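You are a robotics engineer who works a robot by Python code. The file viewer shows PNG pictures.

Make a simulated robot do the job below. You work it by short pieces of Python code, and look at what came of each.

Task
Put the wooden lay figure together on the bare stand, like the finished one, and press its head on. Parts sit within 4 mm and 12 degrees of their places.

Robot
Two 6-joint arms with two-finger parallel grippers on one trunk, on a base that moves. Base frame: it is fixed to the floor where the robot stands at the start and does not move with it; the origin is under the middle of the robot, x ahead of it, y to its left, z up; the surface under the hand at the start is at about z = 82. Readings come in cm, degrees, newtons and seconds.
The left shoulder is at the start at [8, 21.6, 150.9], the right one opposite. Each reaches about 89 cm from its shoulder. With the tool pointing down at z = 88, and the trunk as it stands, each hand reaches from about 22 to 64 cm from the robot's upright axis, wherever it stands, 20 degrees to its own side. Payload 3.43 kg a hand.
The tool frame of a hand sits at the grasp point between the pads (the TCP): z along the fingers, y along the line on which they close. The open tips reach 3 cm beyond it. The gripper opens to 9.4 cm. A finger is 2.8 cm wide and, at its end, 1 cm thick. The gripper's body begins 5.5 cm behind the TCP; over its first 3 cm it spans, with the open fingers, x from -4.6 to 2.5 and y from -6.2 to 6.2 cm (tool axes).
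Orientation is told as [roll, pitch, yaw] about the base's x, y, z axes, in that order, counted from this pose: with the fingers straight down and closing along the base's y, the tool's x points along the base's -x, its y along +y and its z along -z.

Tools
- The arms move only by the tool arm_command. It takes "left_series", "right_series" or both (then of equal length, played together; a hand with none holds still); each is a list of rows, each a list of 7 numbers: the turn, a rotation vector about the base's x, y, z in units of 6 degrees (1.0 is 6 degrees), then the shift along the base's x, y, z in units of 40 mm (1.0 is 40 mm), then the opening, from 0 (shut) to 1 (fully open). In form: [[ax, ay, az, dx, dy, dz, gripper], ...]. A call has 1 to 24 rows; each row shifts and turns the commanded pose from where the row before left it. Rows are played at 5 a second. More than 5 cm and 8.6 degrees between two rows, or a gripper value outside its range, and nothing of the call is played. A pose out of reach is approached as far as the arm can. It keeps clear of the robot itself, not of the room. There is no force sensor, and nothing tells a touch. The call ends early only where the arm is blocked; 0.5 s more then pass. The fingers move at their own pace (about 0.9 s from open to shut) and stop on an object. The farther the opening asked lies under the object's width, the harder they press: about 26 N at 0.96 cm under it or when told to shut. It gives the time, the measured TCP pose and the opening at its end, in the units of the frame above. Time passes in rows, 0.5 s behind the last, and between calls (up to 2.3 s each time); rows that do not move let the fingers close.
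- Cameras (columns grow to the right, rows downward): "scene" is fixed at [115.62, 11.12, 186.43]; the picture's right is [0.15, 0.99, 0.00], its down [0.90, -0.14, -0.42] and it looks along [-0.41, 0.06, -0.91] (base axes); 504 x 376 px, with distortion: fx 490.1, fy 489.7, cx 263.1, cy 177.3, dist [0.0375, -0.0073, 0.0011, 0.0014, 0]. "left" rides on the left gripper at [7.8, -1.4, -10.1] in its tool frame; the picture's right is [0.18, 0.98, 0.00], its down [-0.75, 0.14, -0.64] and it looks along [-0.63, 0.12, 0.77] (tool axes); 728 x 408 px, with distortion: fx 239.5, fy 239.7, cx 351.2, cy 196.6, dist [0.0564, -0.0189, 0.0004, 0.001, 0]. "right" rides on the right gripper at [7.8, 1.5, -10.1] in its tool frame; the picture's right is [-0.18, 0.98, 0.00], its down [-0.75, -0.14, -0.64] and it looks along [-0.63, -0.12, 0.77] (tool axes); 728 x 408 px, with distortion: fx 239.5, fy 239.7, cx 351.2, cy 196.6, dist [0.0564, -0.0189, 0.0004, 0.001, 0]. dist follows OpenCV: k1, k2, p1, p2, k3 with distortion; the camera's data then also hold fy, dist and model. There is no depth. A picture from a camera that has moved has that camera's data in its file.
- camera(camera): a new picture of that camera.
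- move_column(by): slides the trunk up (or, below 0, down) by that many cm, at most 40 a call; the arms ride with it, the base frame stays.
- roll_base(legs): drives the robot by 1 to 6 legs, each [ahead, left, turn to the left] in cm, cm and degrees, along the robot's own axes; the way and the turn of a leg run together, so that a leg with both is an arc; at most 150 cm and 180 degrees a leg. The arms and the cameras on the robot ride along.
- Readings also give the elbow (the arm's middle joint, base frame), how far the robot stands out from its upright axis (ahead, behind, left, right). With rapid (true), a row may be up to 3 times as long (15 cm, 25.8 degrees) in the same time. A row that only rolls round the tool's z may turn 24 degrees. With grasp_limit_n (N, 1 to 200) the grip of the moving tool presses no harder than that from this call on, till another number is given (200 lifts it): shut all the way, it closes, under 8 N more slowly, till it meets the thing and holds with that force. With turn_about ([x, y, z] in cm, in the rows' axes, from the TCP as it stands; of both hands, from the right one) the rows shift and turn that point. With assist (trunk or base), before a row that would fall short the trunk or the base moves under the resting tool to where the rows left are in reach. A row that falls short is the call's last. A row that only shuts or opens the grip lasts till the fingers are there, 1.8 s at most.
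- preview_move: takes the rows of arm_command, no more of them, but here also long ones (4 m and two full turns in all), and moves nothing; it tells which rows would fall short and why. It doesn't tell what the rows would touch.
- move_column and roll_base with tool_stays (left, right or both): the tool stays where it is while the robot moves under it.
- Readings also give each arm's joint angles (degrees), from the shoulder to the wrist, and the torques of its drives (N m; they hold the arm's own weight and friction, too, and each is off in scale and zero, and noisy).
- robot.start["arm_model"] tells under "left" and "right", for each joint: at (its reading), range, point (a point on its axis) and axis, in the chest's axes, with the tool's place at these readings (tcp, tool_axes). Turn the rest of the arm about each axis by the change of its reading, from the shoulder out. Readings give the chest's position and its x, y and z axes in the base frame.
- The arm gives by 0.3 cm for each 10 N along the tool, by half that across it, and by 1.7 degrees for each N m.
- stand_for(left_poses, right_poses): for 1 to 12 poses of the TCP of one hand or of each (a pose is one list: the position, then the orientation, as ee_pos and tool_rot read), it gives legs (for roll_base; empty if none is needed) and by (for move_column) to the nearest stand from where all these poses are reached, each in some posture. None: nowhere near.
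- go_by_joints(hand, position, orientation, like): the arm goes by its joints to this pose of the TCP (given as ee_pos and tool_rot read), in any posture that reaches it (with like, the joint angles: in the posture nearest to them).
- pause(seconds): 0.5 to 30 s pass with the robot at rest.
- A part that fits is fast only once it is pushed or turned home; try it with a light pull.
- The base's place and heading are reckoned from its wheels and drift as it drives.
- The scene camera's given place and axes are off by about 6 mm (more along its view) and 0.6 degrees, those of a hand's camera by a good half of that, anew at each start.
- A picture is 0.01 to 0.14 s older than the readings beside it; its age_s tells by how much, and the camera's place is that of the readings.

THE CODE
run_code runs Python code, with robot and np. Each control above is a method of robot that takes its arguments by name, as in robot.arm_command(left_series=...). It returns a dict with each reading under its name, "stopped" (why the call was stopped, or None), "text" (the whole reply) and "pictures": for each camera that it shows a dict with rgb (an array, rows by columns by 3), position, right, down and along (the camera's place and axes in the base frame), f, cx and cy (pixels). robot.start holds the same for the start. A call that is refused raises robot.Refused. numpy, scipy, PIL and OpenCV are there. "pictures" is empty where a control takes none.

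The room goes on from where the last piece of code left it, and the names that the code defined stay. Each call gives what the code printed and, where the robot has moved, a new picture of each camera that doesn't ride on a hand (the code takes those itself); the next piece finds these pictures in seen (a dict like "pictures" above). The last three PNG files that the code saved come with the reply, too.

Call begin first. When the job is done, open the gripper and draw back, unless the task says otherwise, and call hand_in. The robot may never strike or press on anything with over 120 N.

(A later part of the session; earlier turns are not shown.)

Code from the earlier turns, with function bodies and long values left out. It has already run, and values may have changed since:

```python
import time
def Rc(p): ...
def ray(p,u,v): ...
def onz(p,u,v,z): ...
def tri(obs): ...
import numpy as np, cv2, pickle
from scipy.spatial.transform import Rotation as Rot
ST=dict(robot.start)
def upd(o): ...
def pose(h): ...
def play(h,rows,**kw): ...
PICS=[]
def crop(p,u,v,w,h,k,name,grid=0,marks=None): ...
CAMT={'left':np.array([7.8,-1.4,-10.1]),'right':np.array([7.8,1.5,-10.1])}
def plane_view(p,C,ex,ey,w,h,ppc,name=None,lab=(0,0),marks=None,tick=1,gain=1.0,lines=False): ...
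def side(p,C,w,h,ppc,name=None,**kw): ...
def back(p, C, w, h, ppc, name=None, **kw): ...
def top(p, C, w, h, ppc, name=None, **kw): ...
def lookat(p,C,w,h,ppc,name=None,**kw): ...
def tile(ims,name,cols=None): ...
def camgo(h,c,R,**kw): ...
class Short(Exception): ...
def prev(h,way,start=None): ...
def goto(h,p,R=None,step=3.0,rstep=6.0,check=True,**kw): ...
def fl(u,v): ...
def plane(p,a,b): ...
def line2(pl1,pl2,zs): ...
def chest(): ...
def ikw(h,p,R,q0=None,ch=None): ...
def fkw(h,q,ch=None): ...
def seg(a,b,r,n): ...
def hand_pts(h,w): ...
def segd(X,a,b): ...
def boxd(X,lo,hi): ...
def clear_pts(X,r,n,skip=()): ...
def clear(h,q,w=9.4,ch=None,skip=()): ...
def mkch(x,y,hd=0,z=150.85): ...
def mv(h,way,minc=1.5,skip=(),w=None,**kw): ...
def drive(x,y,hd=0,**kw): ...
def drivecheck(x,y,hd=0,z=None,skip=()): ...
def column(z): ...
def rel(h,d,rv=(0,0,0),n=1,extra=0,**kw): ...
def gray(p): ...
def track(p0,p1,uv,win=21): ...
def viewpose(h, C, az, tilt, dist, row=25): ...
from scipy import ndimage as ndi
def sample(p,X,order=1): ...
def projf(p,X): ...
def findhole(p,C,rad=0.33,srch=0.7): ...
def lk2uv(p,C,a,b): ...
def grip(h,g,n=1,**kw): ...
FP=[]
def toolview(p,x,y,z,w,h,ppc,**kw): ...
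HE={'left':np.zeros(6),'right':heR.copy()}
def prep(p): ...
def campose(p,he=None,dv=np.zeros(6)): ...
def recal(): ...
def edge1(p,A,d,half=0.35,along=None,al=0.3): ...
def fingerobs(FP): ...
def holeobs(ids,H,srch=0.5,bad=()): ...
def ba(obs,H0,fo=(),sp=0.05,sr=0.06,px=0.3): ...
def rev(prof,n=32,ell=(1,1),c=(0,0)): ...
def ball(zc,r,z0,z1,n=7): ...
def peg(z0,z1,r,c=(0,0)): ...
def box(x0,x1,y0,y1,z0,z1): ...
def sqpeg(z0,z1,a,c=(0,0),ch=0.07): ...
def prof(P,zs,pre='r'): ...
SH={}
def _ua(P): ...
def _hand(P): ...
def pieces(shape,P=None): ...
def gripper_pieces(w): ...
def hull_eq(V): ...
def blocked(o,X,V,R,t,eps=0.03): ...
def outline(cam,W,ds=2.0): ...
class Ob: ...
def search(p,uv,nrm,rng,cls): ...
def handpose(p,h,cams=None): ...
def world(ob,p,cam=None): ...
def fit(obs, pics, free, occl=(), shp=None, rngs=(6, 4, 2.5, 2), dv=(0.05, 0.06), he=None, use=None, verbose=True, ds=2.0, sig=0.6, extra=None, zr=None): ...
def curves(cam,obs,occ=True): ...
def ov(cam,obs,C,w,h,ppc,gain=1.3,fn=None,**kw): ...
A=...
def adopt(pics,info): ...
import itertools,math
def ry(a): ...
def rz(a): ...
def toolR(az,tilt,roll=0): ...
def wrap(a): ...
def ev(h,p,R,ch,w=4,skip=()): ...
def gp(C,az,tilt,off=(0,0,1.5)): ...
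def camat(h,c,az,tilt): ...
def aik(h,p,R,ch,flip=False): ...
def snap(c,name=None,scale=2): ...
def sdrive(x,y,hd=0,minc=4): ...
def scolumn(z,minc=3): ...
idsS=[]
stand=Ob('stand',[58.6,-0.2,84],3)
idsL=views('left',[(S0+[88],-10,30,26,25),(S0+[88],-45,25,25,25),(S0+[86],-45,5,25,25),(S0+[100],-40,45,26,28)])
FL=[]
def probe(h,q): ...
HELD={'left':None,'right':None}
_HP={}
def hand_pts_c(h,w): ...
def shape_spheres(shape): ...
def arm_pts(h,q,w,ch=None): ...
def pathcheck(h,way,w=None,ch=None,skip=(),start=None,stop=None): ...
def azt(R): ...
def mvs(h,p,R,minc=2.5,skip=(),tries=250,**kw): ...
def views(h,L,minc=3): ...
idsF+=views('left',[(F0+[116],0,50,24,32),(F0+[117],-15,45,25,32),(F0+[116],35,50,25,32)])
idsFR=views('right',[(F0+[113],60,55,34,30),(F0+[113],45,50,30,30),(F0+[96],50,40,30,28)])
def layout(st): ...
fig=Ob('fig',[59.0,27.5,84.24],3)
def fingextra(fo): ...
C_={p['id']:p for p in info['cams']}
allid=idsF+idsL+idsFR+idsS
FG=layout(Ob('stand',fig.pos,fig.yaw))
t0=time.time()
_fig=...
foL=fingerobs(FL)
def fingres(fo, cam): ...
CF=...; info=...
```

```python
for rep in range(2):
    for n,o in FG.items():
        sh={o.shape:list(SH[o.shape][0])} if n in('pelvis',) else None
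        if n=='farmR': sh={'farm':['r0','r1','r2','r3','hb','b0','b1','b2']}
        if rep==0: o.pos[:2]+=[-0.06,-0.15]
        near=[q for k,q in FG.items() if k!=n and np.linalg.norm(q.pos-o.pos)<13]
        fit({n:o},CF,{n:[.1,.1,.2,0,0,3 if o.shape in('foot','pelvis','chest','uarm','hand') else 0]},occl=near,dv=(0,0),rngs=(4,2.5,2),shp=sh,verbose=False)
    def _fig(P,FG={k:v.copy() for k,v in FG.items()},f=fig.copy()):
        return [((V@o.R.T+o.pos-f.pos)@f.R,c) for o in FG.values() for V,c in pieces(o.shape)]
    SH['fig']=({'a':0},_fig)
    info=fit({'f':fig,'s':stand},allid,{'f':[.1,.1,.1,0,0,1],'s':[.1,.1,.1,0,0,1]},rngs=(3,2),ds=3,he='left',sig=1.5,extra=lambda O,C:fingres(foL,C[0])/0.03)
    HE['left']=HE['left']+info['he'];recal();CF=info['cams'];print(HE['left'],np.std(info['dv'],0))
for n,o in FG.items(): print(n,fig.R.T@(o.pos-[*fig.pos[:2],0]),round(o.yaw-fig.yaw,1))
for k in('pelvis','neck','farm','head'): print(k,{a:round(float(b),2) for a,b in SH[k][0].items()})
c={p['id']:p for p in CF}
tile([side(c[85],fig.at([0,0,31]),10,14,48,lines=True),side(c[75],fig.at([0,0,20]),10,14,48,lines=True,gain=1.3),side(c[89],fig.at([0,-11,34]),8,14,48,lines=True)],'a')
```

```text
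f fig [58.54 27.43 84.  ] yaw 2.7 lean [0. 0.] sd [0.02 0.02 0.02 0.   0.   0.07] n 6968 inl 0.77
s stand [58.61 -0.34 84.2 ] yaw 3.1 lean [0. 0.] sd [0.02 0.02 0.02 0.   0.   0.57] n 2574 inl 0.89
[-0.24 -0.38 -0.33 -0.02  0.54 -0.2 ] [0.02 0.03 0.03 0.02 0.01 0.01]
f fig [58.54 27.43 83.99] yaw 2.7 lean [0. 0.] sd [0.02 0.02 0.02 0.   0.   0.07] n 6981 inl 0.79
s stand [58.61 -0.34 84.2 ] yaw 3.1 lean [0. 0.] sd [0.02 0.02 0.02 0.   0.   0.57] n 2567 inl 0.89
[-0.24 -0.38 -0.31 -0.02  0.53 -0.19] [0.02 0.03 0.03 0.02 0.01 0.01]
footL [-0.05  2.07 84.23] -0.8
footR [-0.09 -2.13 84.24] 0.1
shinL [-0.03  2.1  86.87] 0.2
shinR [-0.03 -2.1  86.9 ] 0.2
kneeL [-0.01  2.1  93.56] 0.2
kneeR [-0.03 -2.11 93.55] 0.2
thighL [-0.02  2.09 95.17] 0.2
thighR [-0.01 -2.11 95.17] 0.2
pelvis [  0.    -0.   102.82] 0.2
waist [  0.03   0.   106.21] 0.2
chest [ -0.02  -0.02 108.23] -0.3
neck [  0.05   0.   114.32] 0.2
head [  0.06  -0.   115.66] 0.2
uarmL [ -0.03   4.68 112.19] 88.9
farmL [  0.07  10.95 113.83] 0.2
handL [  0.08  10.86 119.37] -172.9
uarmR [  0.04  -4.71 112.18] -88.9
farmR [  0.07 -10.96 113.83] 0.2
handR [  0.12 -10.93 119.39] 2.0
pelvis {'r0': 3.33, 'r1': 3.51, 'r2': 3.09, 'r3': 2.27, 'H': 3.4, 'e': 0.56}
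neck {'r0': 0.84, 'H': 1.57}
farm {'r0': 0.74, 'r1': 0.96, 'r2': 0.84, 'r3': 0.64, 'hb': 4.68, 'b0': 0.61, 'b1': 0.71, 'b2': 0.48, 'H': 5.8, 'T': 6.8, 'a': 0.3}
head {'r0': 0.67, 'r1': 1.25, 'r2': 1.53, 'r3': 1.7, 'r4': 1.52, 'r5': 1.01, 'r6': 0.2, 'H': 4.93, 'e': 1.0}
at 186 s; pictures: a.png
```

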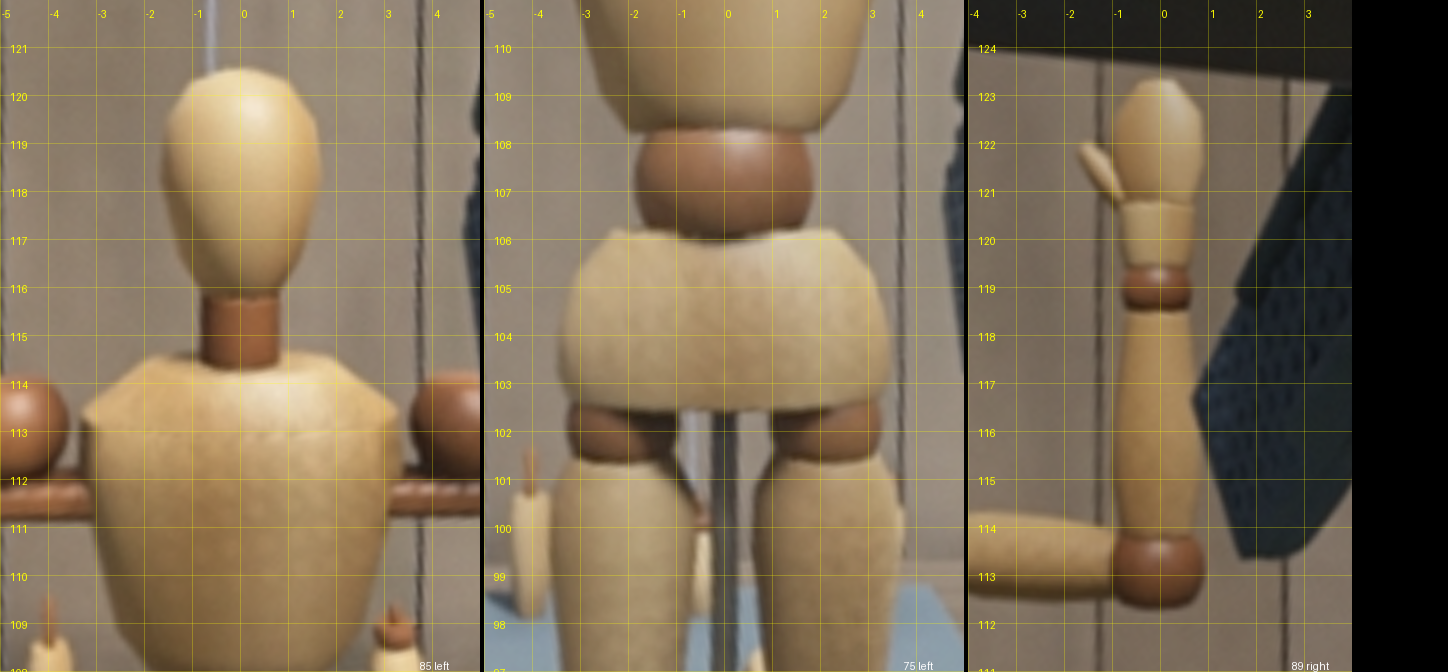

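```python
SH['foot'][0]['H']=2.68;SH['farm'][0].update(H=5.56,T=6.6,b2=.52);SH['neck'][0]['H']=1.45;SH['head'][0].update(H=4.8)
SH['knee'][0]['H']=1.62;SH['thigh'][0]['H']=7.6;SH['chest'][0]['H']=6.2;SH['waist'][0]['H']=2.0
def group(obs,name='grp'):
    c=np.mean([o.pos for o in obs],0);PC=[(V@o.R.T+o.pos-c,cl) for o in obs for V,cl in pieces(o.shape)]
    SH[name]=({'a':0},lambda P,PC=PC:PC);return Ob(name,c),c.copy()
def applyT(obs,g,c):
    for o in obs: o.pos=g.pos+g.R@(o.pos-c);o.R=g.R@o.R
recent=[p for p in CF if p['id'] in(67,68,69,72,78,79,80,85,86,88,75,74)]
g,c=group(list(A.values()));fit({'g':g},recent,{'g':[1,1,.05,0,0,1]},occl=[fig,stand],dv=(0,0),rngs=(6,4,2),ds=2);print(g.pos-c);applyT(A.values(),g,c)
B={'pelvisB':Ob('pelvis',[83.3,26.0,83],8),'uarmB':Ob('uarm',[84.2,35.7,83],-158),'footB':Ob('foot',[79.2,44.6,83],135),'kneeB':Ob('knee',[86,46.5,83]),'neckB':Ob('neck',[86,21.4,83]),'handB':Ob('hand',[89.7,23.3,83],0),
 'thighB':Ob('thigh',[98.6,20.0,83]),'farm1':Ob('farm',[98.2,30.0,83]),'shinB':Ob('shin',[97.5,39.8,83]),'farm2':Ob('farm',[97.3,46.2,83])}
pb=[p for p in CF if p['id'] in(66,67,68,69,70,72,73,74,75,76,77,78,79,80,85,86,88,89,90)]
for n in B:
    fit({n:B[n]},pb,{n:[1,1,0.02,0,0,10 if B[n].shape in('foot','pelvis','uarm','hand') else 0]},occl=[o for k,o in B.items() if k!=n]+[fig,stand],dv=(0,0),rngs=(6,4,3,2),ds=1.5)
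c={p['id']:p for p in CF}
tile([ov(c[i],B.values(),[88,34,85],38,18,19) for i in(80,88,74,69)],'a',2)
```

```text
g grp [88.09 -9.12 82.93] yaw 0.0 lean [0. 0.] sd [0.01 0.01 0.01 0.   0.   0.03] n 2894 inl 0.84
[-0.04 -0.15 -0.07]
pelvisB pelvis [82.56 26.59 83.01] yaw 7.4 lean [0. 0.] sd [0.06 0.02 0.02 0.   0.   1.97] n 379 inl 0.49
uarmB uarm [84.28 35.03 82.96] yaw -157.7 lean [0. 0.] sd [0.02 0.01 0.01 0.   0.   0.13] n 949 inl 0.77
footB foot [79.76 44.15 82.97] yaw 126.1 lean [0. 0.] sd [0.02 0.01 0.01 0.   0.   0.63] n 957 inl 0.69
kneeB knee [86.11 46.14 82.98] yaw 0.0 lean [0. 0.] sd [0.03 0.02 0.01 0.   0.   0.  ] n 306 inl 0.87
neckB neck [86.18 21.04 82.98] yaw 0.0 lean [0. 0.] sd [0.03 0.01 0.01 0.   0.   0.  ] n 342 inl 0.76
handB hand [89.8  22.94 82.98] yaw -0.7 lean [0. 0.] sd [0.03 0.01 0.01 0.   0.   1.62] n 607 inl 0.70
thighB thigh [98.99 19.43 82.98] yaw 0.0 lean [0. 0.] sd [0.03 0.01 0.01 0.   0.   0.  ] n 1059 inl 0.69
farm1 farm [98.59 29.39 82.98] yaw 0.0 lean [0. 0.] sd [0.04 0.01 0.01 0.   0.   0.  ] n 640 inl 0.63
shinB shin [97.98 38.88 82.98] yaw 0.0 lean [0. 0.] sd [0.03 0.01 0.02 0.   0.   0.  ] n 777 inl 0.73
farm2 farm [97.47 45.85 82.99] yaw 0.0 lean [0. 0.] sd [0.03 0.02 0.02 0.   0.   0.  ] n 575 inl 0.70
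at 186 s; pictures: a.png
```

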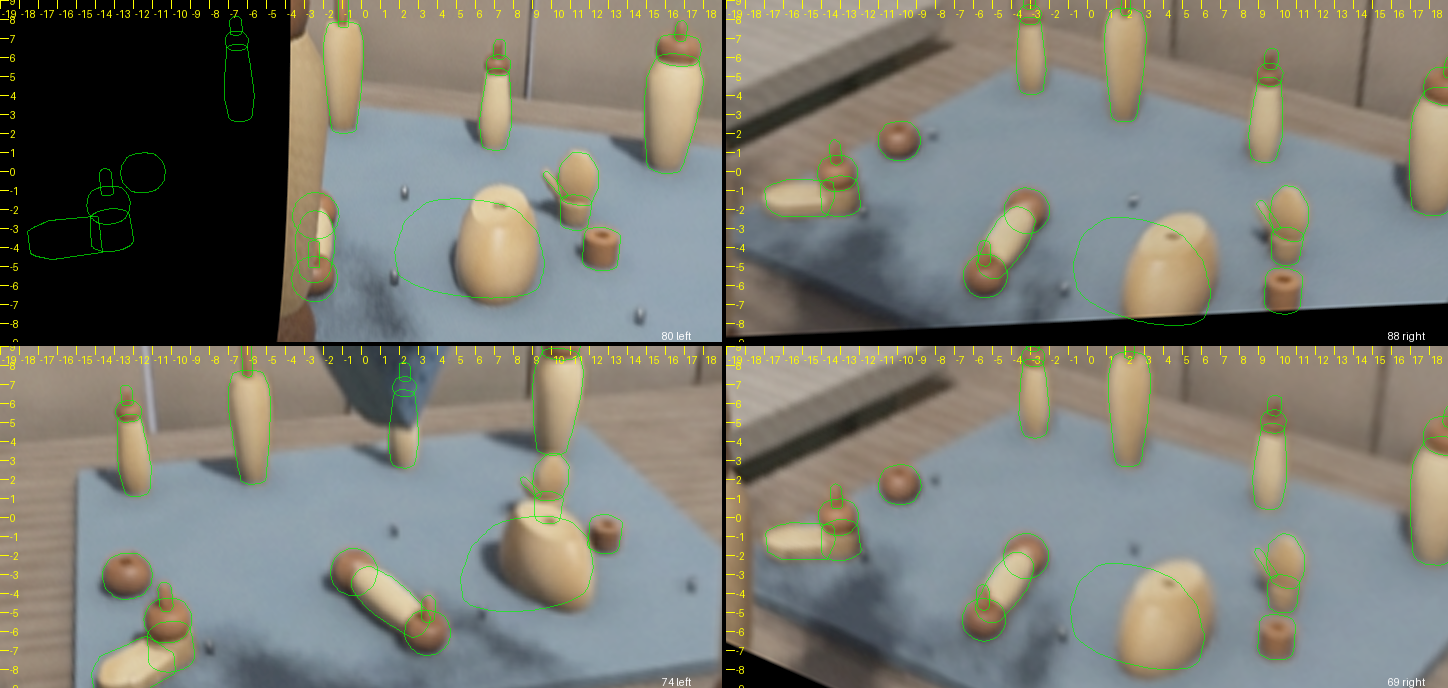

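```python
B['pelvisB']=Ob('pelvis',[83.3,25.2,83],98)
fit({'p':B['pelvisB']},pb,{'p':[1,1,0.02,0,0,10]},occl=[o for k,o in B.items() if k!='pelvisB']+[fig,stand],dv=(0,0),rngs=(6,4,3,2),ds=1.5)
SH['tray']=({'a':0},lambda P:[(box(-13.7,13.7,-16.9,16.9,-1,0),'K')])
SH['table']=({'a':0},lambda P:[(box(0,72,-135,150,-4,0),'K')])
SH['fence']=({'a':0},lambda P:[(box(0,20,-200,200,0,200),'K')])
SH['green']=({'a':0},lambda P:[(box(0,22,0,14,0,16),'K')])
MAP={k+'A':v for k,v in A.items()};MAP.update(B);MAP['stand']=stand;MAP['fig']=fig;MAP['fstand']=Ob('stand',[*fig.pos[:2],84.22],fig.yaw)
MAP['trayA']=Ob('tray',[86.3,-10.1,83],-1.5);MAP['trayB']=Ob('tray',[88.3,31.9,83],3.2)
MAP['table']=Ob('table',[41.5,0,82],3);MAP['fence']=Ob('fence',[112,0,0],3)
gb=[tri([(c[76],*fl(*a)),(c[84],*fl(*b_))])[0] for a,b_ in[]]
print('green',onz(c[76],*fl((548-489)*3.0,(303-209)*3+200),82),onz(c[76],*fl((642-489)*3.0,(290-209)*3+200),82))
MAP['green']=Ob('green',[41,62,82],0)
print('fence foot',onz(c[75],*fl(330*3,(364-209)*3+200),82))
_PC={}
def mappieces():
    key=tuple((n,o.pos.tobytes(),o.R.tobytes()) for n,o in MAP.items())
    if _PC.get('key')!=key:
        L=[]
        for n,o in MAP.items():
            for k,(V,cl) in enumerate(pieces(o.shape)):
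                nm=n if n!='stand' else ['stand','rod','speg','speg'][k]
                E=hull_eq(V);Ew=np.c_[E[:,:3]@o.R.T,E[:,3]-(E[:,:3]@o.R.T)@o.pos];W=V@o.R.T+o.pos;L.append((nm,Ew,W.min(0),W.max(0)))
        _PC.update(key=key,L=L,lo=np.array([l[2] for l in L]),hi=np.array([l[3] for l in L]))
    return _PC
def clear_pts(X,r,n,skip=(),far=9):
    M=mappieces();out={}
    D=np.linalg.norm(np.maximum(np.maximum(M['lo'][:,None]-X[None],X[None]-M['hi'][:,None]),0),axis=2)-r[None];Dm=D.min(1)
    for k in np.argsort(Dm):
        nm,E,lo,hi=M['L'][k]
        if nm in skip: continue
        if Dm[k]>far and out: break
        if nm in out and Dm[k]>out[nm][0] and Dm[k]>0: continue
        m=np.where(D[k]<max(Dm[k],0)+5)[0];d=(X[m]@E[:,:3].T+E[:,3]).max(1)-r[m];d=np.where(D[k,m]+r[m]>0,np.maximum(d,D[k,m]),d);i=d.argmin()
        if nm not in out or d[i]<out[nm][0]: out[nm]=(round(float(d[i]),2),nm,n[m[i]])
    return sorted(out.values())
def hand_pts(h,w):
    L=[]
    for sy in(-1,1):
        for z in np.r_[2.8,2.3,1.7,1.1,0.5]:
            for x in(-1.2,-0.6,0,0.6,1.2):
                for y in(0.2,0.8): L.append(([x,sy*(w/2+y),z],0.2,'finger'))
        for z in(-0.4,-1.3,-2.2,-3.1,-4,-5):
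            for x in(-0.95,0,0.95):
                for y in(0.45,1.0): L.append(([x,sy*(w/2+y),z],0.48 if z>-4.5 else 0.7,'finger'))
    for y in np.linspace(-5.7,5.7,13):
        for x in(-1.9,0,1.9): L.append(([x,y,-6.1],0.7,'body'))
    for y in np.linspace(-4.2,4.2,5): L.append(([0,y,-8],2.6,'body'))
    for y in(-2.5,0,2.5): L.append(([0,y,-10.5],2.9,'body'))
    for y in(-0.9,0,0.9):
        for z in(-6.5,-8,-10): L.append(([-4.1,y,z],0.75,'box'))
    for z in(-12,-14,-16,-18): L.append(([0,0,z],3.6,'wrist'))
    L.append(([0,0,-20.5],4.3,'wrist'));cy=CAMT[h][1];L.append(([8.55,cy,-11.0],1.9,'cam'))
    for t in(0.3,0.6): L.append(([8.5-5*t,cy,-12-2*t],1.3,'cam'))
    L.append(([8,cy,-13.2],0.8,'cam'))
    return np.array([l[0] for l in L],float),np.array([l[1] for l in L]),[l[2] for l in L]
_HP.clear()
t0=time.time();print(clear('right',ST['right_joint angles'],9.4)[:3],time.time()-t0)
t0=time.time();print(clear('left',ST['left_joint angles'],9.4)[:3],time.time()-t0)
def toolclear(h,p,R,w,skip=()):
    X,r,n=hand_pts_c(h,w);return clear_pts(X@R.T+p,r,n,skip)
fa=MAP['footA']
for az in(-25,-13,0,15):
    for tl in(25,35,45):
        p_,R_=gp(fa.at([0,0,2.06]),az,tl,(0.85,0,2.4));print(az,tl,toolclear('right',p_,R_,3.3)[:3])
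def bases(h,poses,w,skip=(),xs=(8,14,20,24),ys=range(-30,81,6),hs=(0,),zs=(129,136,143,150.8),n=6,mcap=10):
    out=[]
    for bx,by,hd,cz in itertools.product(xs,ys,hs,zs):
        ch=mkch(bx,by,hd,cz);qs=[aik(h,p,R,ch) for p,R in poses];m=min(x[1] for x in qs)
        if m<2: continue
        cl=[]
        for q,_ in qs:
            X,r,nn=arm_pts(h,q,w,ch);k=[i for i,a in enumerate(nn) if a in('upper','elbow','fore')];cl.append(clear_pts(X[k],r[k],[nn[i] for i in k],skip)[0])
        cl=min(cl);out.append((round(float(min(m,mcap)+2*min(cl[0],6)-0.01*bx),1),round(m),cl,(bx,by,hd,cz)))
    return sorted(out,reverse=True)[:n]
g1=gp(fa.at([0,0,2.06]),-13,35,(0.85,0,2.4));g2=gp([68,-27,84.06],80,35,(0.85,0,2.4));g3=gp([68,-27,84.06],80,57,(0.85,0,2.4))
for r_ in bases('right',[g1,(g1[0]+[0,0,7],g1[1]),g2,g3,(g3[0]+[0,0,7],g3[1])],3.3,xs=(8,11,14,17,20),ys=range(-24,5,4)): print(r_)
```

```text
p pelvis [83.38 25.36 82.98] yaw 100.6 lean [0. 0.] sd [0.02 0.01 0.01 0.   0.   0.41] n 794 inl 0.71
green [38.34 76.73 82.  ] [60.94 82.14 82.  ]
fence foot [114.17  -3.8   82.  ]
[(7.75, 'fig', 'box'), (9.06, 'rod', 'body')] 0.043366432189941406
[(9.26, 'fig', 'finger')] 0.0029096603393554688
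-25 25 [(0.31, 'footA', 'finger'), (1.28, 'trayA', 'finger'), (2.28, 'table', 'finger')]
-25 35 [(0.3, 'footA', 'finger'), (1.26, 'trayA', 'finger'), (2.26, 'table', 'finger')]
-25 45 [(0.29, 'footA', 'finger'), (1.26, 'trayA', 'finger'), (1.95, 'headA', 'body')]
-13 25 [(0.31, 'footA', 'finger'), (1.28, 'trayA', 'finger'), (2.28, 'table', 'finger')]
-13 35 [(0.3, 'footA', 'finger'), (1.26, 'trayA', 'finger'), (2.26, 'table', 'finger')]
-13 45 [(0.29, 'footA', 'finger'), (1.26, 'trayA', 'finger'), (1.97, 'headA', 'body')]
0 25 [(0.31, 'footA', 'finger'), (1.28, 'trayA', 'finger'), (2.25, 'kneeA', 'finger')]
0 35 [(0.3, 'footA', 'finger'), (1.26, 'trayA', 'finger'), (2.25, 'kneeA', 'finger')]
0 45 [(0.29, 'footA', 'finger'), (1.26, 'trayA', 'finger'), (1.88, 'headA', 'body')]
15 25 [(0.31, 'footA', 'finger'), (1.28, 'trayA', 'finger'), (1.99, 'kneeA', 'finger')]
15 35 [(0.3, 'footA', 'finger'), (1.26, 'trayA', 'finger'), (1.99, 'kneeA', 'finger')]
15 45 [(0.29, 'footA', 'finger'), (1.26, 'trayA', 'finger'), (1.83, 'headA', 'body')]
(21.9, 16, (11.04, 'table', 'fore'), (11, -12, 0, 136))
(21.9, 16, (10.17, 'table', 'elbow'), (14, -16, 0, 136))
(21.9, 16, (6.01, 'table', 'elbow'), (11, -20, 0, 129))
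(21.9, 15, (11.04, 'table', 'fore'), (14, -4, 0, 143))
(21.9, 15, (11.04, 'table', 'fore'), (14, -8, 0, 143))
(21.9, 14, (10.4, 'table', 'elbow'), (14, -12, 0, 136))
at 186 s; pictures: none, as the robot has not moved
```

```python
S=snap('scene');print([onz(S,u/3,v/3,z) for u,v,z in((1405,318,82),(1487,208,98),(1345,165,86))])
MAP['green']=Ob('green',[40,62,82],0);SH['green']=({'a':0},lambda P:[(box(0,24,0,24,0,16),'K')])
def parkleft():
    c,Ac=chest();hd=ST['robot x, y, heading'][2]
    return mvs('left',c+rz(hd)@[10,65,-34],toolR(88+hd,40),minc=3)
def parkright():
    c,Ac=chest();hd=ST['robot x, y, heading'][2]
    return mvs('right',c+rz(hd)@[10,-65,-34],toolR(-88+hd,40),minc=3)
def settle(t=1.5): upd(robot.pause(seconds=t))
def gobase(x,y,hd=0,z=None,minc=4):
    if z is not None and z>ST['chest position'][2]: scolumn(z)
    sdrive(x,y,hd,minc)
    if z is not None and abs(z-ST['chest position'][2])>0.5: scolumn(z)
    settle(2)
NOFIT=('trayA','trayB','table','fence','green','fstand')
def near(C,rad,excl=()): return [n for n,o in MAP.items() if n not in NOFIT and n not in excl and np.hypot(*(o.pos[:2]-np.array(C)[:2]))<rad]
def localize(pics,names,rngs=(8,5,3,2),verbose=True,starts=((0,0),)):
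    best=None
    for st_ in starts:
        g,c=group([MAP[n] for n in names]);g.pos=g.pos+[*st_,0]
        info=fit({'g':g},pics,{'g':[1,1,.05,0,0,0.7]},occl=[o for n,o in MAP.items() if n not in names and n not in NOFIT],rngs=rngs,ds=3,sig=1.0,verbose=False)
        if best is None or info['inl']['g']>best[0]['inl']['g']: best=(info,g,c)
    info,g,c=best
    if verbose: print('drift',g.pos-c,'yaw %.2f'%g.yaw,'inl %.2f'%info['inl']['g'])
    if info['inl']['g']<0.55: raise Short('poor localisation')
    applyT(MAP.values(),g,c);return info['cams']
def refine(n,cams,free=None,**kw):
    o=MAP[n];old=o.copy();free=free or [.2,.2,.05,0,0,5 if o.shape in('foot','pelvis','chest','uarm','hand') else 0]
    info=fit({n:o},cams,{n:free},occl=[MAP[k] for k in near(o.pos,25,[n])],dv=(0,0),rngs=kw.pop('rngs',(4,2.5,2)),ds=1.5,**kw);print('   moved',o.pos-old.pos);return info
print(mvs('right',[52,-26,108],toolR(30,35)))
print(parkleft())
gobase(13,-10,0,140)
fa=MAP['footA'];C=fa.at([0,0,2])
ids=views('right',[(C,-30,25,21,27),(C,45,25,22,27),(C,0,30,20,27)],minc=2.5)
cams=localize(ids,near(C,14));refine('footA',cams)
tile([ov(c_,[fa],C,8,7,55) for c_ in cams],'a')
```

```text
[array([57.14, 71.93, 82.  ]), array([57.99, 71.43, 98.  ]), array([44.05, 69.54, 86.  ])]
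(2.62, 'rod', 'finger')
(10.34, 'fig', 'finger')
{'left': (20.61, 'green', 'finger'), 'right': (19.9, 'rod', 'finger')}
base [12.49, -10.14, -0.2] [13.14, -9.99, 150.82]
92 (3.11, 'headA', 'finger')
93 (2.67, 'headA', 'finger')
skip [ 85.46 -16.53  84.93] 0 30 [ 80.45 -18.01  90.97] goal clearance (1.62, 'headA', 'finger')
drift [0.05 0.04 0.04] yaw 0.04 inl 0.74
footA foot [ 85.52 -16.51  82.96] yaw -101.0 lean [0. 0.] sd [0.01 0.01 0.01 0.   0.   0.35] n 261 inl 0.81
   moved [-0.   -0.02 -0.01]
at 207 s; pictures: scene, a.png
```

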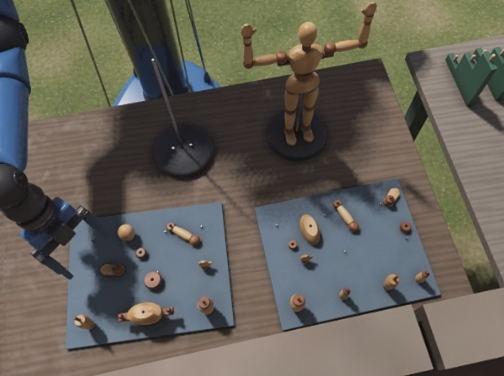

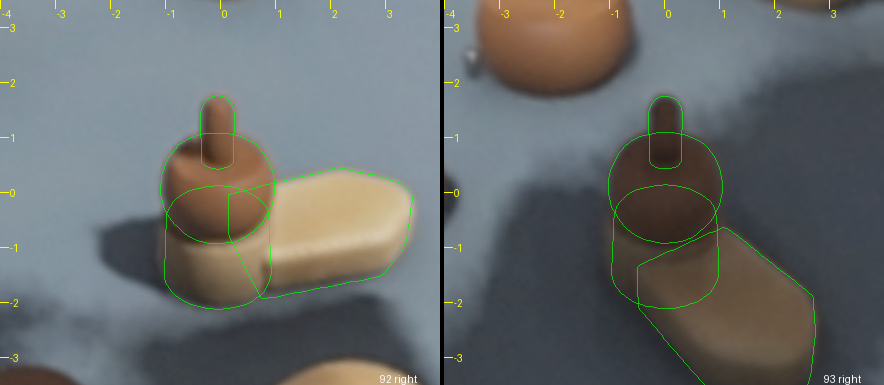

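```python
def fine(h,p,R,tol=0.09,n=3):
    for k in range(n+1):
        s=snap(h);d=np.array(p)-s['tp'];rv=np.degrees(Rot.from_matrix(R@s['tR'].T).as_rotvec())
        if (np.linalg.norm(d)<tol and np.linalg.norm(rv)<0.3) or k==n: break
        rel(h,d*0.9,rv*0.9,extra=1)
    return s,d
def setw(h,w,**kw): return grip(h,w/9.4,**kw)
def approach(n,Cl,az,tilt,off,w,up=(0,0,4),minc=0.2,h='right',tminc=2.0):
    o=MAP[n];p,R=gp(o.at(Cl),az,tilt,off);setw(h,w)
    print('pre',mvs(h,p+np.array(up),R,minc=tminc,skip=(n,)) if toolclear(h,p+np.array(up),R,w)[0][0]>0 and 0 else mvs(h,p+np.array(up),R,minc=min(tminc,toolclear(h,p+np.array(up),R,w)[0][0]-0.1)))
    s,d=fine(h,p+np.array(up),R,tol=0.12,n=2)
    res,e,j,q=pathcheck(h,[(p,R)],start=(s['tp'],s['tR']));print('down',res)
    if res[0][0]<minc: raise Short('approach')
    rel(h,p-s['tp'],n=int(np.linalg.norm(up)/0.8)+1,extra=2)
    s,d=fine(h,p,R,n=2)
    t=o.copy();info=fit({'o':t},[s],{'o':[.15,.15,.03,0,0,2 if o.shape in('foot','pelvis','chest','uarm','hand') else 0]},dv=(0,0),rngs=(4,2.5,2),ds=1.5,verbose=False)
    e=s['tR'].T@(t.at(Cl)-s['tp'])-np.array(off);print('pose err',d,'part in tool - wanted',e,'inl %.2f'%info['inl']['o'])
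    return s,t,e
def intool(o,s): return Ob(o.shape,s['tR'].T@(o.pos-s['tp']),R=s['tR'].T@o.R,hand=s['cam'])
s,t,e=approach('footA',[0,0,2.06],-12,35,(0.85,0,2.4),3.3,up=(0,0,5))
tile([ov(s,[t],t.at([0,0,2]),9,8,70,gain=1.5)],'a')
```

```text
pre (2.45, 'footA', 'finger')
down [(0.3, 'footA', 'finger'), (1.26, 'trayA', 'finger'), (2.26, 'table', 'finger')]
pose err [-0.1  -0.1  -0.05] part in tool - wanted [-0.01  0.01  0.05] inl 0.61
at 216 s; pictures: scene, a.png
```

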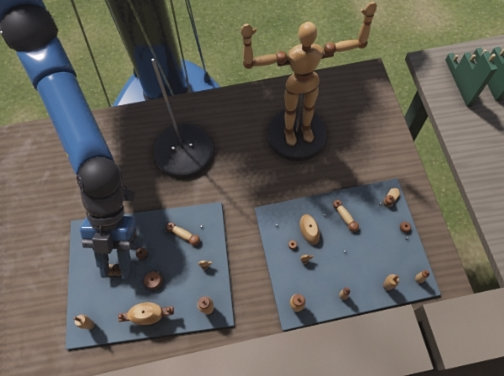

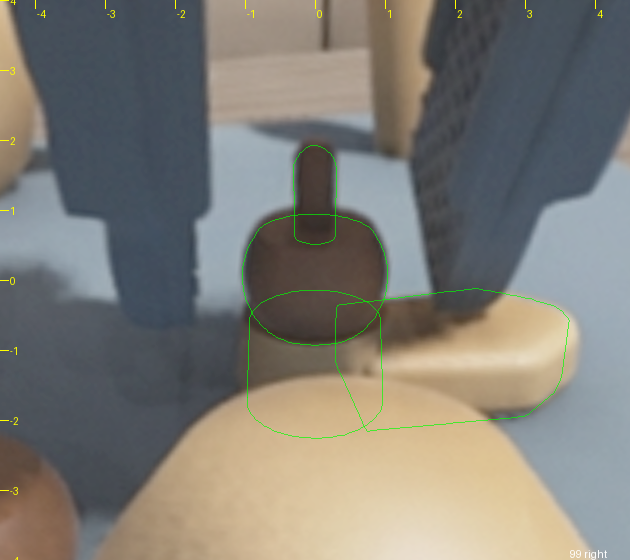

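```python
def occl_near(C,excl=(),rad=25): return [MAP[k] for k in near(C,rad,excl)]
def close_lift(n,s,t,force=6,lift=2.5,h='right'):
    w=grip(h,0,grasp_limit_n=force);w=grip(h,0,n=3);s1=snap(h)
    HELD[h]=intool(t,s);o=MAP.pop(n);HELD[h].name=n
    rel(h,[0,0,1.0],n=4);rel(h,[0,0,lift-1.0],n=max(2,int(lift)),extra=1);s2=snap(h);print('width',w,ST[h+'_gripper_width'])
    return s1,s2
def heldfit(pics,free=(.1,.1,.1,2,2,3),h='right',**kw):
    o=HELD[h];old=o.copy();t,R=world(o,pics[0])
    info=fit({'h':o},pics,{'h':list(free)},occl=occl_near(t),rngs=kw.pop('rngs',(5,3,2)),ds=1.5,verbose=False,**kw)
    t,R=world(o,info['cams'][0]);w=Ob(o.shape,t,R=R);Rt=handpose(pics[0],h)[1]
    print('held',w,'shift',Rt@(o.pos-old.pos),'sd',info['sd']['h'],'inl %.2f'%info['inl']['h']);return info,w
s1,s2=close_lift('footA',s,t,lift=5)
info,w=heldfit([s2],dv=(0,0))
tile([ov(s1,[HELD['right']],t.at([0,0,2]),9,8,70,gain=1.5),ov(s2,[HELD['right']],w.at([0,0,2]),9,8,70,gain=1.5)],'a')
```

```text
width 2.08 2.08
held foot [ 85.36 -16.66  88.06] yaw -98.2 lean [ 2.  -0.8] shift [ 0.03 -0.03  0.1 ] sd [0.04 0.02 0.02 0.22 0.65 0.5 ] inl 0.72
at 221 s; pictures: scene, a.png
```

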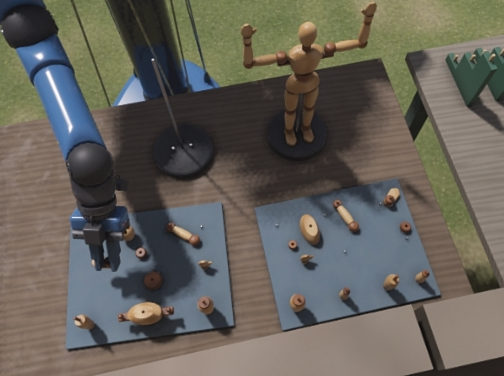

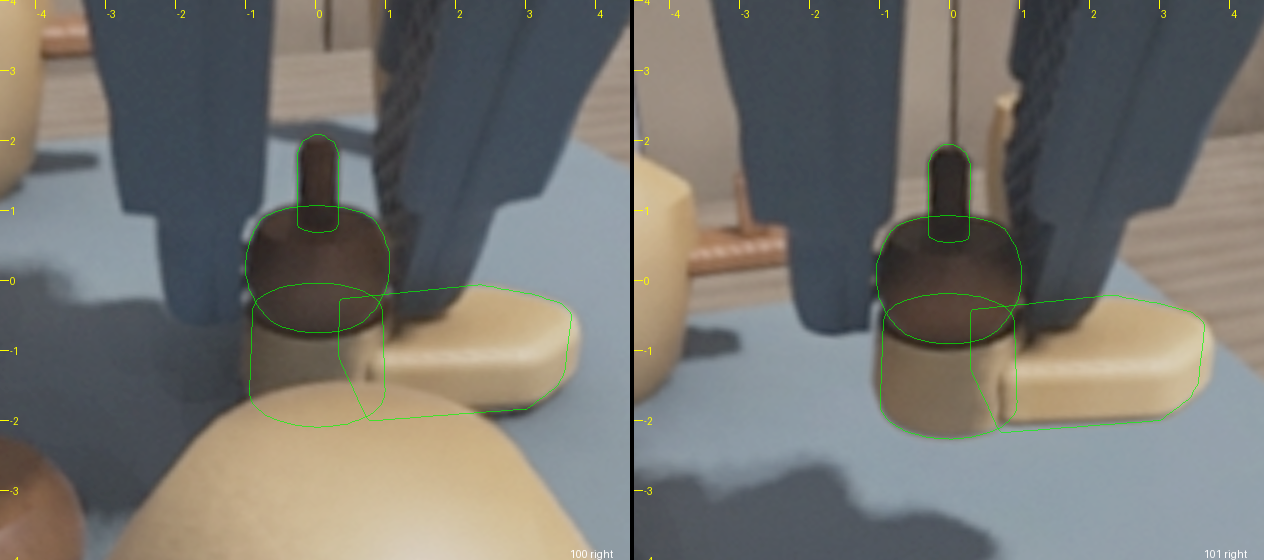

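```python
def patchz(p,q,C,half=3,zs=np.arange(81.2,82.9,0.05)):
    a=np.arange(-half,half,0.08);out=[]
    for z in zs:
        X=np.array([C[0],C[1],z])+a[:,None,None]*np.array([1.,0,0])+a[None,:,None]*np.array([0,1.,0]);I=[]
        for s_ in(p,q):
            g=np.log(sample(s_,X).mean(2)+5);g=ndi.gaussian_filter(g,1.5)-ndi.gaussian_filter(g,10);I.append((g-g.mean())/g.std())
        out.append((I[0]*I[1]).mean())
    return round(zs[np.argmax(out)],2),round(max(out),2)
print(patchz(PICS[49],PICS[47],[68,-22]),patchz(PICS[48],PICS[53],[68.5,-14]),patchz(PICS[48],PICS[58],[68,-20]),patchz(PICS[55],PICS[59],[69,-12]),patchz(PICS[48],PICS[47],[75,-32]))
def heldgoal(pos,yaw=None,az=None,h='right',upright=True):
    # tool pose that puts the held part at pos with this yaw (or the tool at this azimuth)
    o=HELD[h];p0,R0=pose(h);Rw=R0@o.R
    if upright:
        v=np.cross(Rw[:,2],[0,0,1]);R0=Rot.from_rotvec(v).as_matrix()@R0;Rw=R0@o.R
    d=wrap(yaw-Ob('x',[0,0,0],R=Rw).yaw) if yaw is not None else wrap(az-azt(R0)[0])
    R=rz(d)@R0;return np.array(pos,float)-R@o.pos,R
p_,R_=heldgoal([68,-28,87],az=80,upright=False)
print(mvs('right',p_,R_,minc=1.5));s=snap('right')
info,w=heldfit([s],dv=(0,0));print(azt(R_))
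tile([ov(s,[HELD['right']],w.at([0,0,2]),9,8,70,gain=1.5)],'a')
```

```text
(np.float64(82.9), np.float32(0.11)) (np.float64(82.05), np.float32(0.09)) (np.float64(81.95), np.float32(0.36)) (np.float64(82.15), np.float32(0.11)) (np.float64(82.9), np.float32(0.06))
(3.55, 'headA', 'finger')
held foot [ 68.22 -27.76  86.78] yaw -7.5 lean [0.7 3.1] shift [ 0.02 -0.01 -0.03] sd [0.02 0.04 0.03 0.74 0.28 0.56] inl 0.65
(np.float64(80.00000000000004), np.float64(35.00027405866638))
at 225 s; pictures: scene, a.png
```

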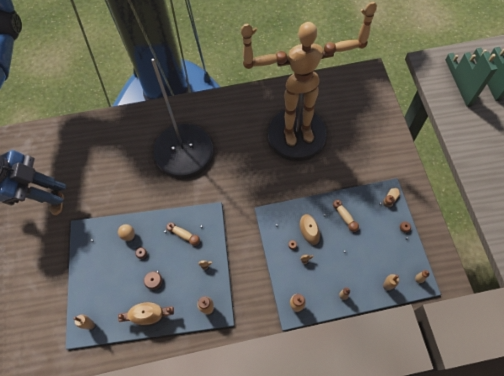

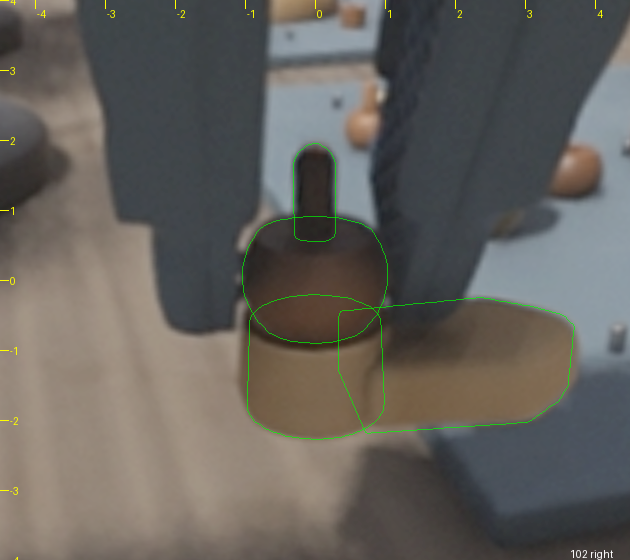

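```python
HELD['right']=intool(t,PICS[99]);HELD['right'].name='footA'
def release(w,name=None,h='right',back=(0,0,3),s=None):
    s=s or snap(h);tt,R=world(HELD[h],s);o=Ob(HELD[h].shape,tt,Ob('x',tt,R=R).yaw);name=name or HELD[h].name
    setw(h,w);rel(h,[0,0,0],n=2);MAP[name]=o;HELD[h]=None;s1=snap(h)
    if back is not None: rel(h,back,n=int(np.linalg.norm(back)/0.8)+1,extra=1)
    return o,s1
p_,R_=heldgoal([65.5,-29,83.0],az=80,upright=False)
mv('right',[(p_+[0,0,3],R_),(p_,R_)],minc=0,skip=('table',));s,d=fine('right',p_,R_)
rel('right',[0,0,-0.92]+d,n=4,extra=2);s=snap('right');print(world(HELD['right'],s)[0])
o,s1=release(3.6,back=(0,-1.5,5));o.pos[2]=82.0
C=o.at([1,0,1.5])
ids=views('right',[(C,80,10,19,27),(C,20,25,19,27),(C,125,25,19,27),(C,80,45,19,27)],minc=1.5)
SH['foot']=({**SH['foot'][0],'rh':1.0,'rh1':1.1,'rh2':1.05},lambda P:[(rev([(0,P['rh']),(0.5,P['rh1']),(P['hh'],P['rh2'])]),'L'),(rev(ball(P['zb'],P['rb'],P['hh'],P['H'])),'D'),(peg(P['H'],P['T'],P['rp']),'D'),
   (np.array([[x-(0.08 if k and x>3 else 0),sy*(y-0.1*k),z] for x,y in((0.55,P['W0']),(P['L2'],P['W']),(P['L']-0.3,0.58),(P['L'],0.2)) for sy in(-1,1) for z,k in((0,1),(.12,0),(P['hf']-.15,0),(P['hf'],1))]),'L')])
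info=fit({'o':o},ids,{'o':[.3,.3,.1,0,0,5]},rngs=(6,4,2),ds=1.5)
info=fit({'o':o},ids,{'o':[.3,.3,0.1,0,0,5]},rngs=(3,2,2),ds=1.5,shp={'foot':[k for k in SH['foot'][0] if k!='T']})
tile([ov(c_,[o],C,7,6,62,gain=1.5) for c_ in info['cams']],'a',2)
```

```text
[ 65.55 -28.87  82.12]
skip [ 66.54 -28.95  83.5 ] 80 10 [ 67.65 -31.22  90.09] goal clearance (1.39, 'footA', 'finger')
skip [ 66.54 -28.95  83.5 ] 20 25 [ 63.59 -31.6   89.34] goal clearance (1.17, 'footA', 'finger')
110 (1.94, 'footA', 'finger')
111 (1.78, 'footA', 'finger')
o foot [ 65.54 -28.97  82.07] yaw -6.6 lean [0. 0.] sd [0.04 0.05 0.04 0.   0.   0.47] n 202 inl 0.90
o foot [ 65.55 -28.9   82.09] yaw -8.4 lean [0. 0.] sd [0.04 0.08 0.05 0.   0.   0.59] n 208 inl 0.86
foot {'rh': 1.13, 'rh2': 1.04, 'hh': 1.4, 'zb': 2.07, 'rb': 1.04, 'H': 2.61, 'T': 3.96, 'rp': 0.29, 'L': 3.97, 'L2': 2.94, 'W': 1.16, 'W0': 1.01, 'hf': 1.01, 'rh1': 1.11}
at 237 s; pictures: scene, a.png
```

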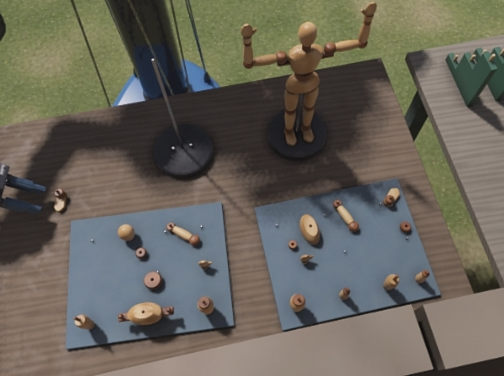

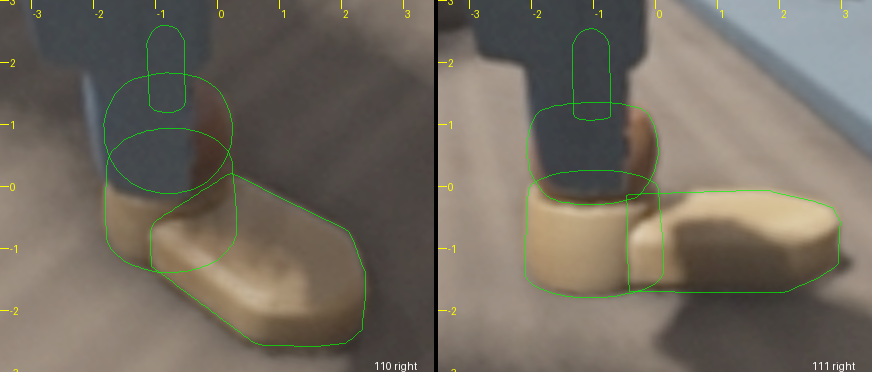

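```python
rel('right',[0,-1,2],n=2);grip('right',1)
ids=views('right',[(C,80,45,20,24),(C,125,25,20,22),(C,80,5,20,20),(C,20,25,20,22),(C,-20,25,20,22)],minc=1.5)
SH['foot'][0].update(H=2.68)
info=fit({'o':o},ids,{'o':[.3,.3,.1,0,0,5]},rngs=(4,3,2),ds=1.5)
info=fit({'o':o},ids,{'o':[.3,.3,0.05,0,0,5]},rngs=(3,2,2),ds=1.5,shp={'foot':list(SH['foot'][0])})
tile([ov(c_,[o],C,7,6,62,gain=1.5) for c_ in info['cams']],'a',3)
```

```text
112 (3.92, 'footA', 'finger')
113 (3.86, 'footA', 'finger')
114 (3.61, 'footA', 'finger')
115 (3.85, 'footA', 'finger')
116 (3.75, 'footA', 'finger')
o foot [ 65.56 -29.01  82.1 ] yaw -8.6 lean [0. 0.] sd [0.03 0.03 0.03 0.   0.   0.18] n 848 inl 0.78
o foot [ 65.56 -29.01  82.13] yaw -9.1 lean [0. 0.] sd [0.03 0.03 0.03 0.   0.   0.2 ] n 854 inl 0.82
foot {'rh': 1.07, 'rh2': 1.05, 'hh': 1.4, 'zb': 2.0, 'rb': 1.05, 'H': 2.67, 'T': 3.91, 'rp': 0.29, 'L': 3.99, 'L2': 2.96, 'W': 1.15, 'W0': 1.0, 'hf': 1.0, 'rh1': 1.15}
at 249 s; pictures: scene, a.png
```

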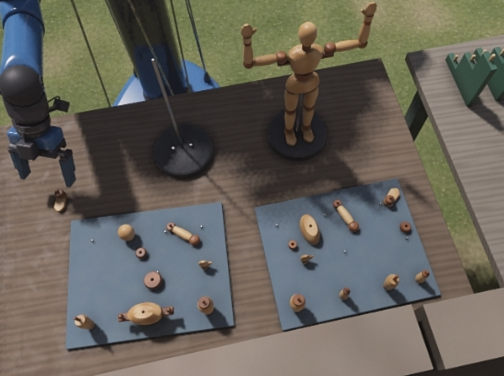

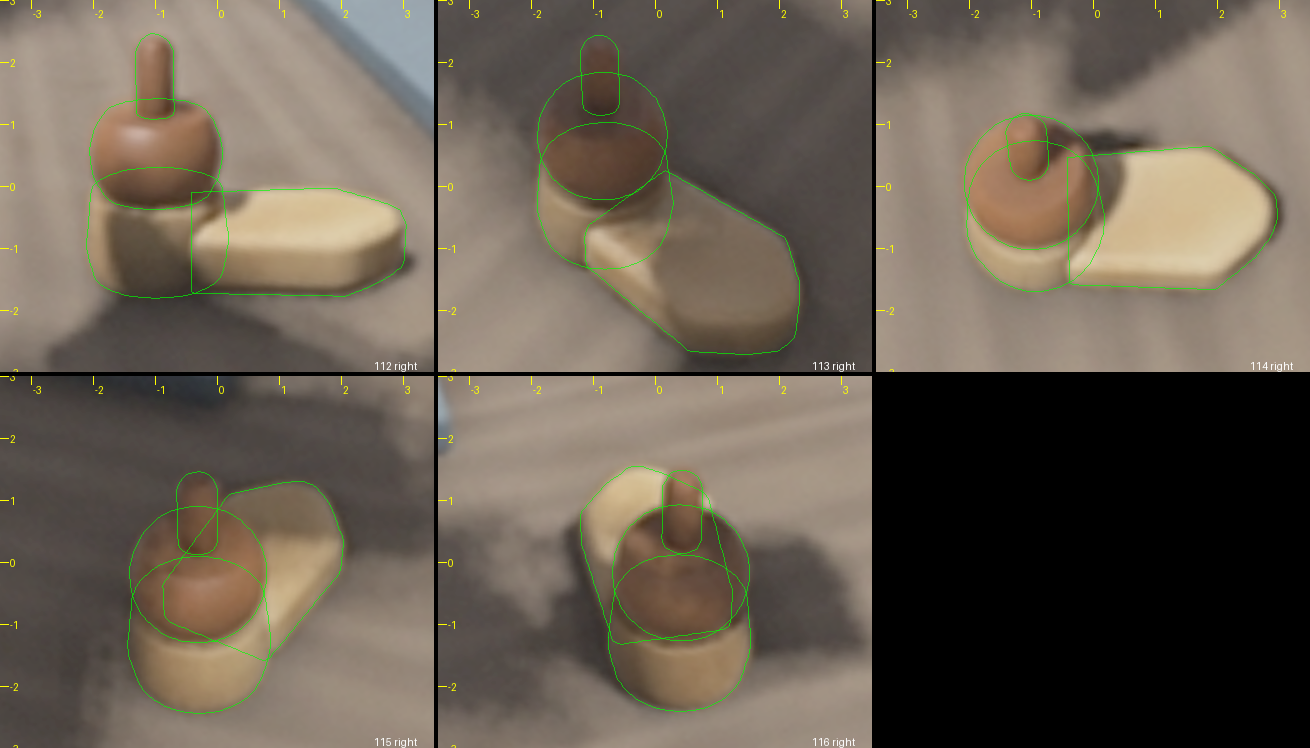

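```python
MAP['table'].pos[2]=82.05
def approach(n,Cl,az,tilt,off,w,up=(0,0,4),minc=0.2,h='right',tminc=2.0):
    o=MAP[n];p,R=gp(o.at(Cl),az,tilt,off);up=np.array(up,float)
    print('at grasp',toolclear(h,p,R,w)[:3])
    wn=ST[h+'_gripper_width'];c0=min(toolclear(h,p+up,R,w)[0][0],toolclear(h,p+up,R,wn)[0][0])
    if c0<0.8: raise Short('pre pose %s'%c0)
    print('pre',mvs(h,p+up,R,minc=min(tminc,c0-0.1)));setw(h,w)
    s,d=fine(h,p+up,R,tol=0.12,n=2)
    res,e,j,q=pathcheck(h,[(p,R)],start=(s['tp'],s['tR']));print('down',res)
    if res[0][0]<minc: raise Short('approach')
    rel(h,p-s['tp'],n=int(np.linalg.norm(up)/0.8)+1,extra=2)
    s,d=fine(h,p,R,n=2)
    t=o.copy();info=fit({'o':t},[s],{'o':[.1,.1,.04,0,0,1 if o.shape in('foot','pelvis','chest','uarm','hand') else 0]},occl=occl_near(o.pos,[n]),dv=(0,0),rngs=(4,2.5,2),ds=1.5,verbose=False,sig=1.5)
    e=s['tR'].T@(t.at(Cl)-s['tp'])-np.array(off);print('pose err',d,'part in tool - wanted',e,'inl %.2f'%info['inl']['o'])
    return s,t,e
s,t,e=approach('footA',[0,0,2.06],81,57,(0.85,0,2.4),3.3,up=(0,0,5))
tile([ov(s,[t],t.at([0,0,2]),9,8,70,gain=1.5)],'a')
```

```text
at grasp [(0.35, 'footA', 'finger'), (1.08, 'table', 'cam'), (4.42, 'trayA', 'finger')]
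pre (4.45, 'footA', 'finger')
down [(0.34, 'footA', 'finger'), (1.07, 'table', 'cam'), (4.38, 'trayA', 'finger')]
pose err [-0.01 -0.03 -0.07] part in tool - wanted [0.04 0.04 0.05] inl 0.65
at 261 s; pictures: scene, a.png
```

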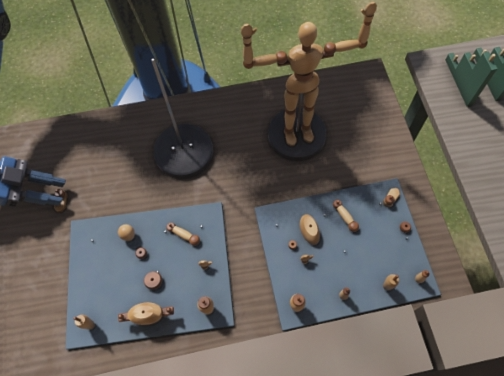

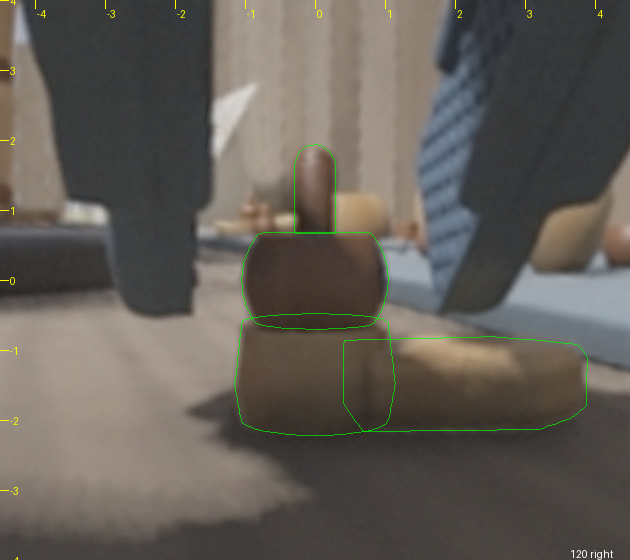

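```python
s1,s2=close_lift('footA',s,t,lift=6)
rel('right',[-3,0,6],n=4)
gobase(5,-8,0,140)
def camfrom(h,p,R):
    c=dict(PICS[[q['id'] for q in PICS if q['cam']==h][-1]]);c['tp']=np.array(p);c['tR']=R;return campose(c)
def visible(h,p,R,Cs,w,others=()):
    cam=camfrom(h,p,R);Cs=np.atleast_2d(Cs);uv=projf(cam,Cs)
    if not((uv[:,0]>25)&(uv[:,0]<700)&(uv[:,1]>15)&(uv[:,1]<390)).all(): return False
    for m,V in enumerate(gripper_pieces(w)):
        if m not in(0,2,3) and blocked(cam['position'],Cs,V,R,np.array(p),-0.1).any(): return False
    return True
def obspose(C,vaz=0,el=12,dist=19,span=2.0,h='left',minc=2.5,N=500,ch=None,vtol=12,w=None,skip=()):
    ch=ch or chest();C=np.array(C,float);w=ST[h+'_gripper_width'] if w is None else w;cand=[];rg=np.random.default_rng(1)
    sp=np.broadcast_to(span,3);Cs=C+np.vstack([np.diag(sp),-np.diag(sp),[0,0,0]])
    oh='right' if h=='left' else 'left';oX,orr,_=arm_pts(oh,ST[oh+'_joint angles'],ST[oh+'_gripper_width'],ch)
    for k in range(N*8):
        va=vaz+rg.uniform(-vtol,vtol);e=el+rg.uniform(-6,12);d=dist+rg.uniform(0,10)**1.0;cam=C-d*(rz(va)@[np.cos(np.radians(e)),0,-np.sin(np.radians(e))])
        p,R=camat(h,cam,va+rg.uniform(-40,40),rg.uniform(15,75));q,m=aik(h,p,R,ch)
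        if m>3: cand.append((d+0.15*abs(va-vaz)+0.25*abs(e-el)-0.15*min(m,12),p,R,q,(round(va),round(e),round(d,1),round(m))))
    cand.sort(key=lambda c:c[0])
    for sc,p,R,q,desc in cand[:N]:
        if not visible(h,p,R,Cs,w): continue
        X,r,nn=arm_pts(h,q,w,ch)
        if clear_pts(X,r,nn,skip)[0][0]<minc: continue
        if (np.linalg.norm(X[::3,None]-oX[None,::3],axis=2)-r[::3,None]-orr[None,::3]).min()<minc+1: continue
        return p,R,desc
    raise Short('no observer pose')
p_,R_=heldgoal([55,-6,104],yaw=3,upright=False)
print(mvs('right',p_,R_,minc=2))
t0=time.time();pl,Rl,desc=obspose([55,-6,104],vaz=-10,el=-25,dist=16,span=1.5);print(pl,azt(Rl),desc,time.time()-t0)
```

```text
width 2.01 2.01
{'left': (13.86, 'green', 'finger'), 'right': (11.46, 'table', 'held')}
base [5.9, -8.27, 0.2] [5.54, -7.9, 140.08]
(4.1, 'rod', 'finger')
Traceback (most recent call last):
  File "code49", line 31, in <module>
    t0=time.time();pl,Rl,desc=obspose([55,-6,104],vaz=-10,el=-25,dist=16,span=1.5);print(pl,azt(Rl),desc,time.time()-t0)
                              ~~~~~~~^^^^^^^^^^^^^^^^^^^^^^^^^^^^^^^^^^^^^^^^^^^^^
  File "code49", line 28, in obspose
    raise Short('no observer pose')
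Short: no observer pose
at 273 s; pictures: scene
```

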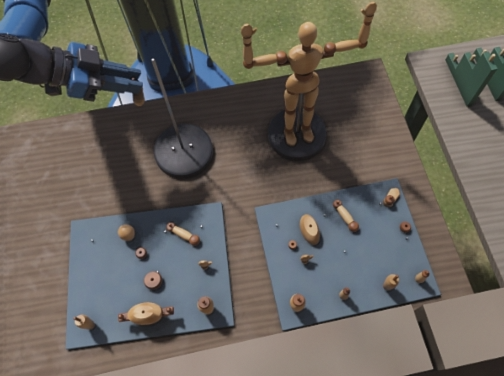

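```python
st=MAP['stand'];print(st)
pl,Rl,desc=obspose(st.at([0,1,3]),vaz=-35,el=20,dist=20,span=[2,3,3]);print(pl,azt(Rl),desc)
print(mvs('left',pl,Rl));a=snap('left')
pl,Rl,desc=obspose(st.at([0,2.1,1.8]),vaz=3,el=12,dist=15,span=[1.5,1.5,1.8]);print(pl,azt(Rl),desc)
print(mvs('left',pl,Rl));b_=snap('left')
p_,R_=heldgoal(st.at([0,-6,4]),yaw=st.yaw,upright=False)
print(mvs('right',p_,R_,minc=2));c_=snap('right')
cams=localize([a,b_,c_],['stand','fig']);print(st)
tile([ov(x,[st],st.at([0,0,2]),9,7,52,gain=1.7) for x in cams],'a')
```

```text
stand [58.66 -0.31 84.23] yaw 3.1 lean [0. 0.]
[51.97  2.34 94.81] (np.float64(-50.003944726460595), np.float64(56.43734952263)) (-33, 19, 20.2, 8)
(3.16, 'rod', 'finger')
[53.98  8.53 89.81] (np.float64(30.747485129383666), np.float64(54.94037592180937)) (4, 12, 15.1, 13)
(2.53, 'rod', 'finger')
(3.46, 'stand', 'held')
drift [-0.06  0.08  0.01] yaw -0.06 inl 0.79
stand [58.58 -0.24 84.24] yaw 3.1 lean [0. 0.]
at 288 s; pictures: scene, a.png
```

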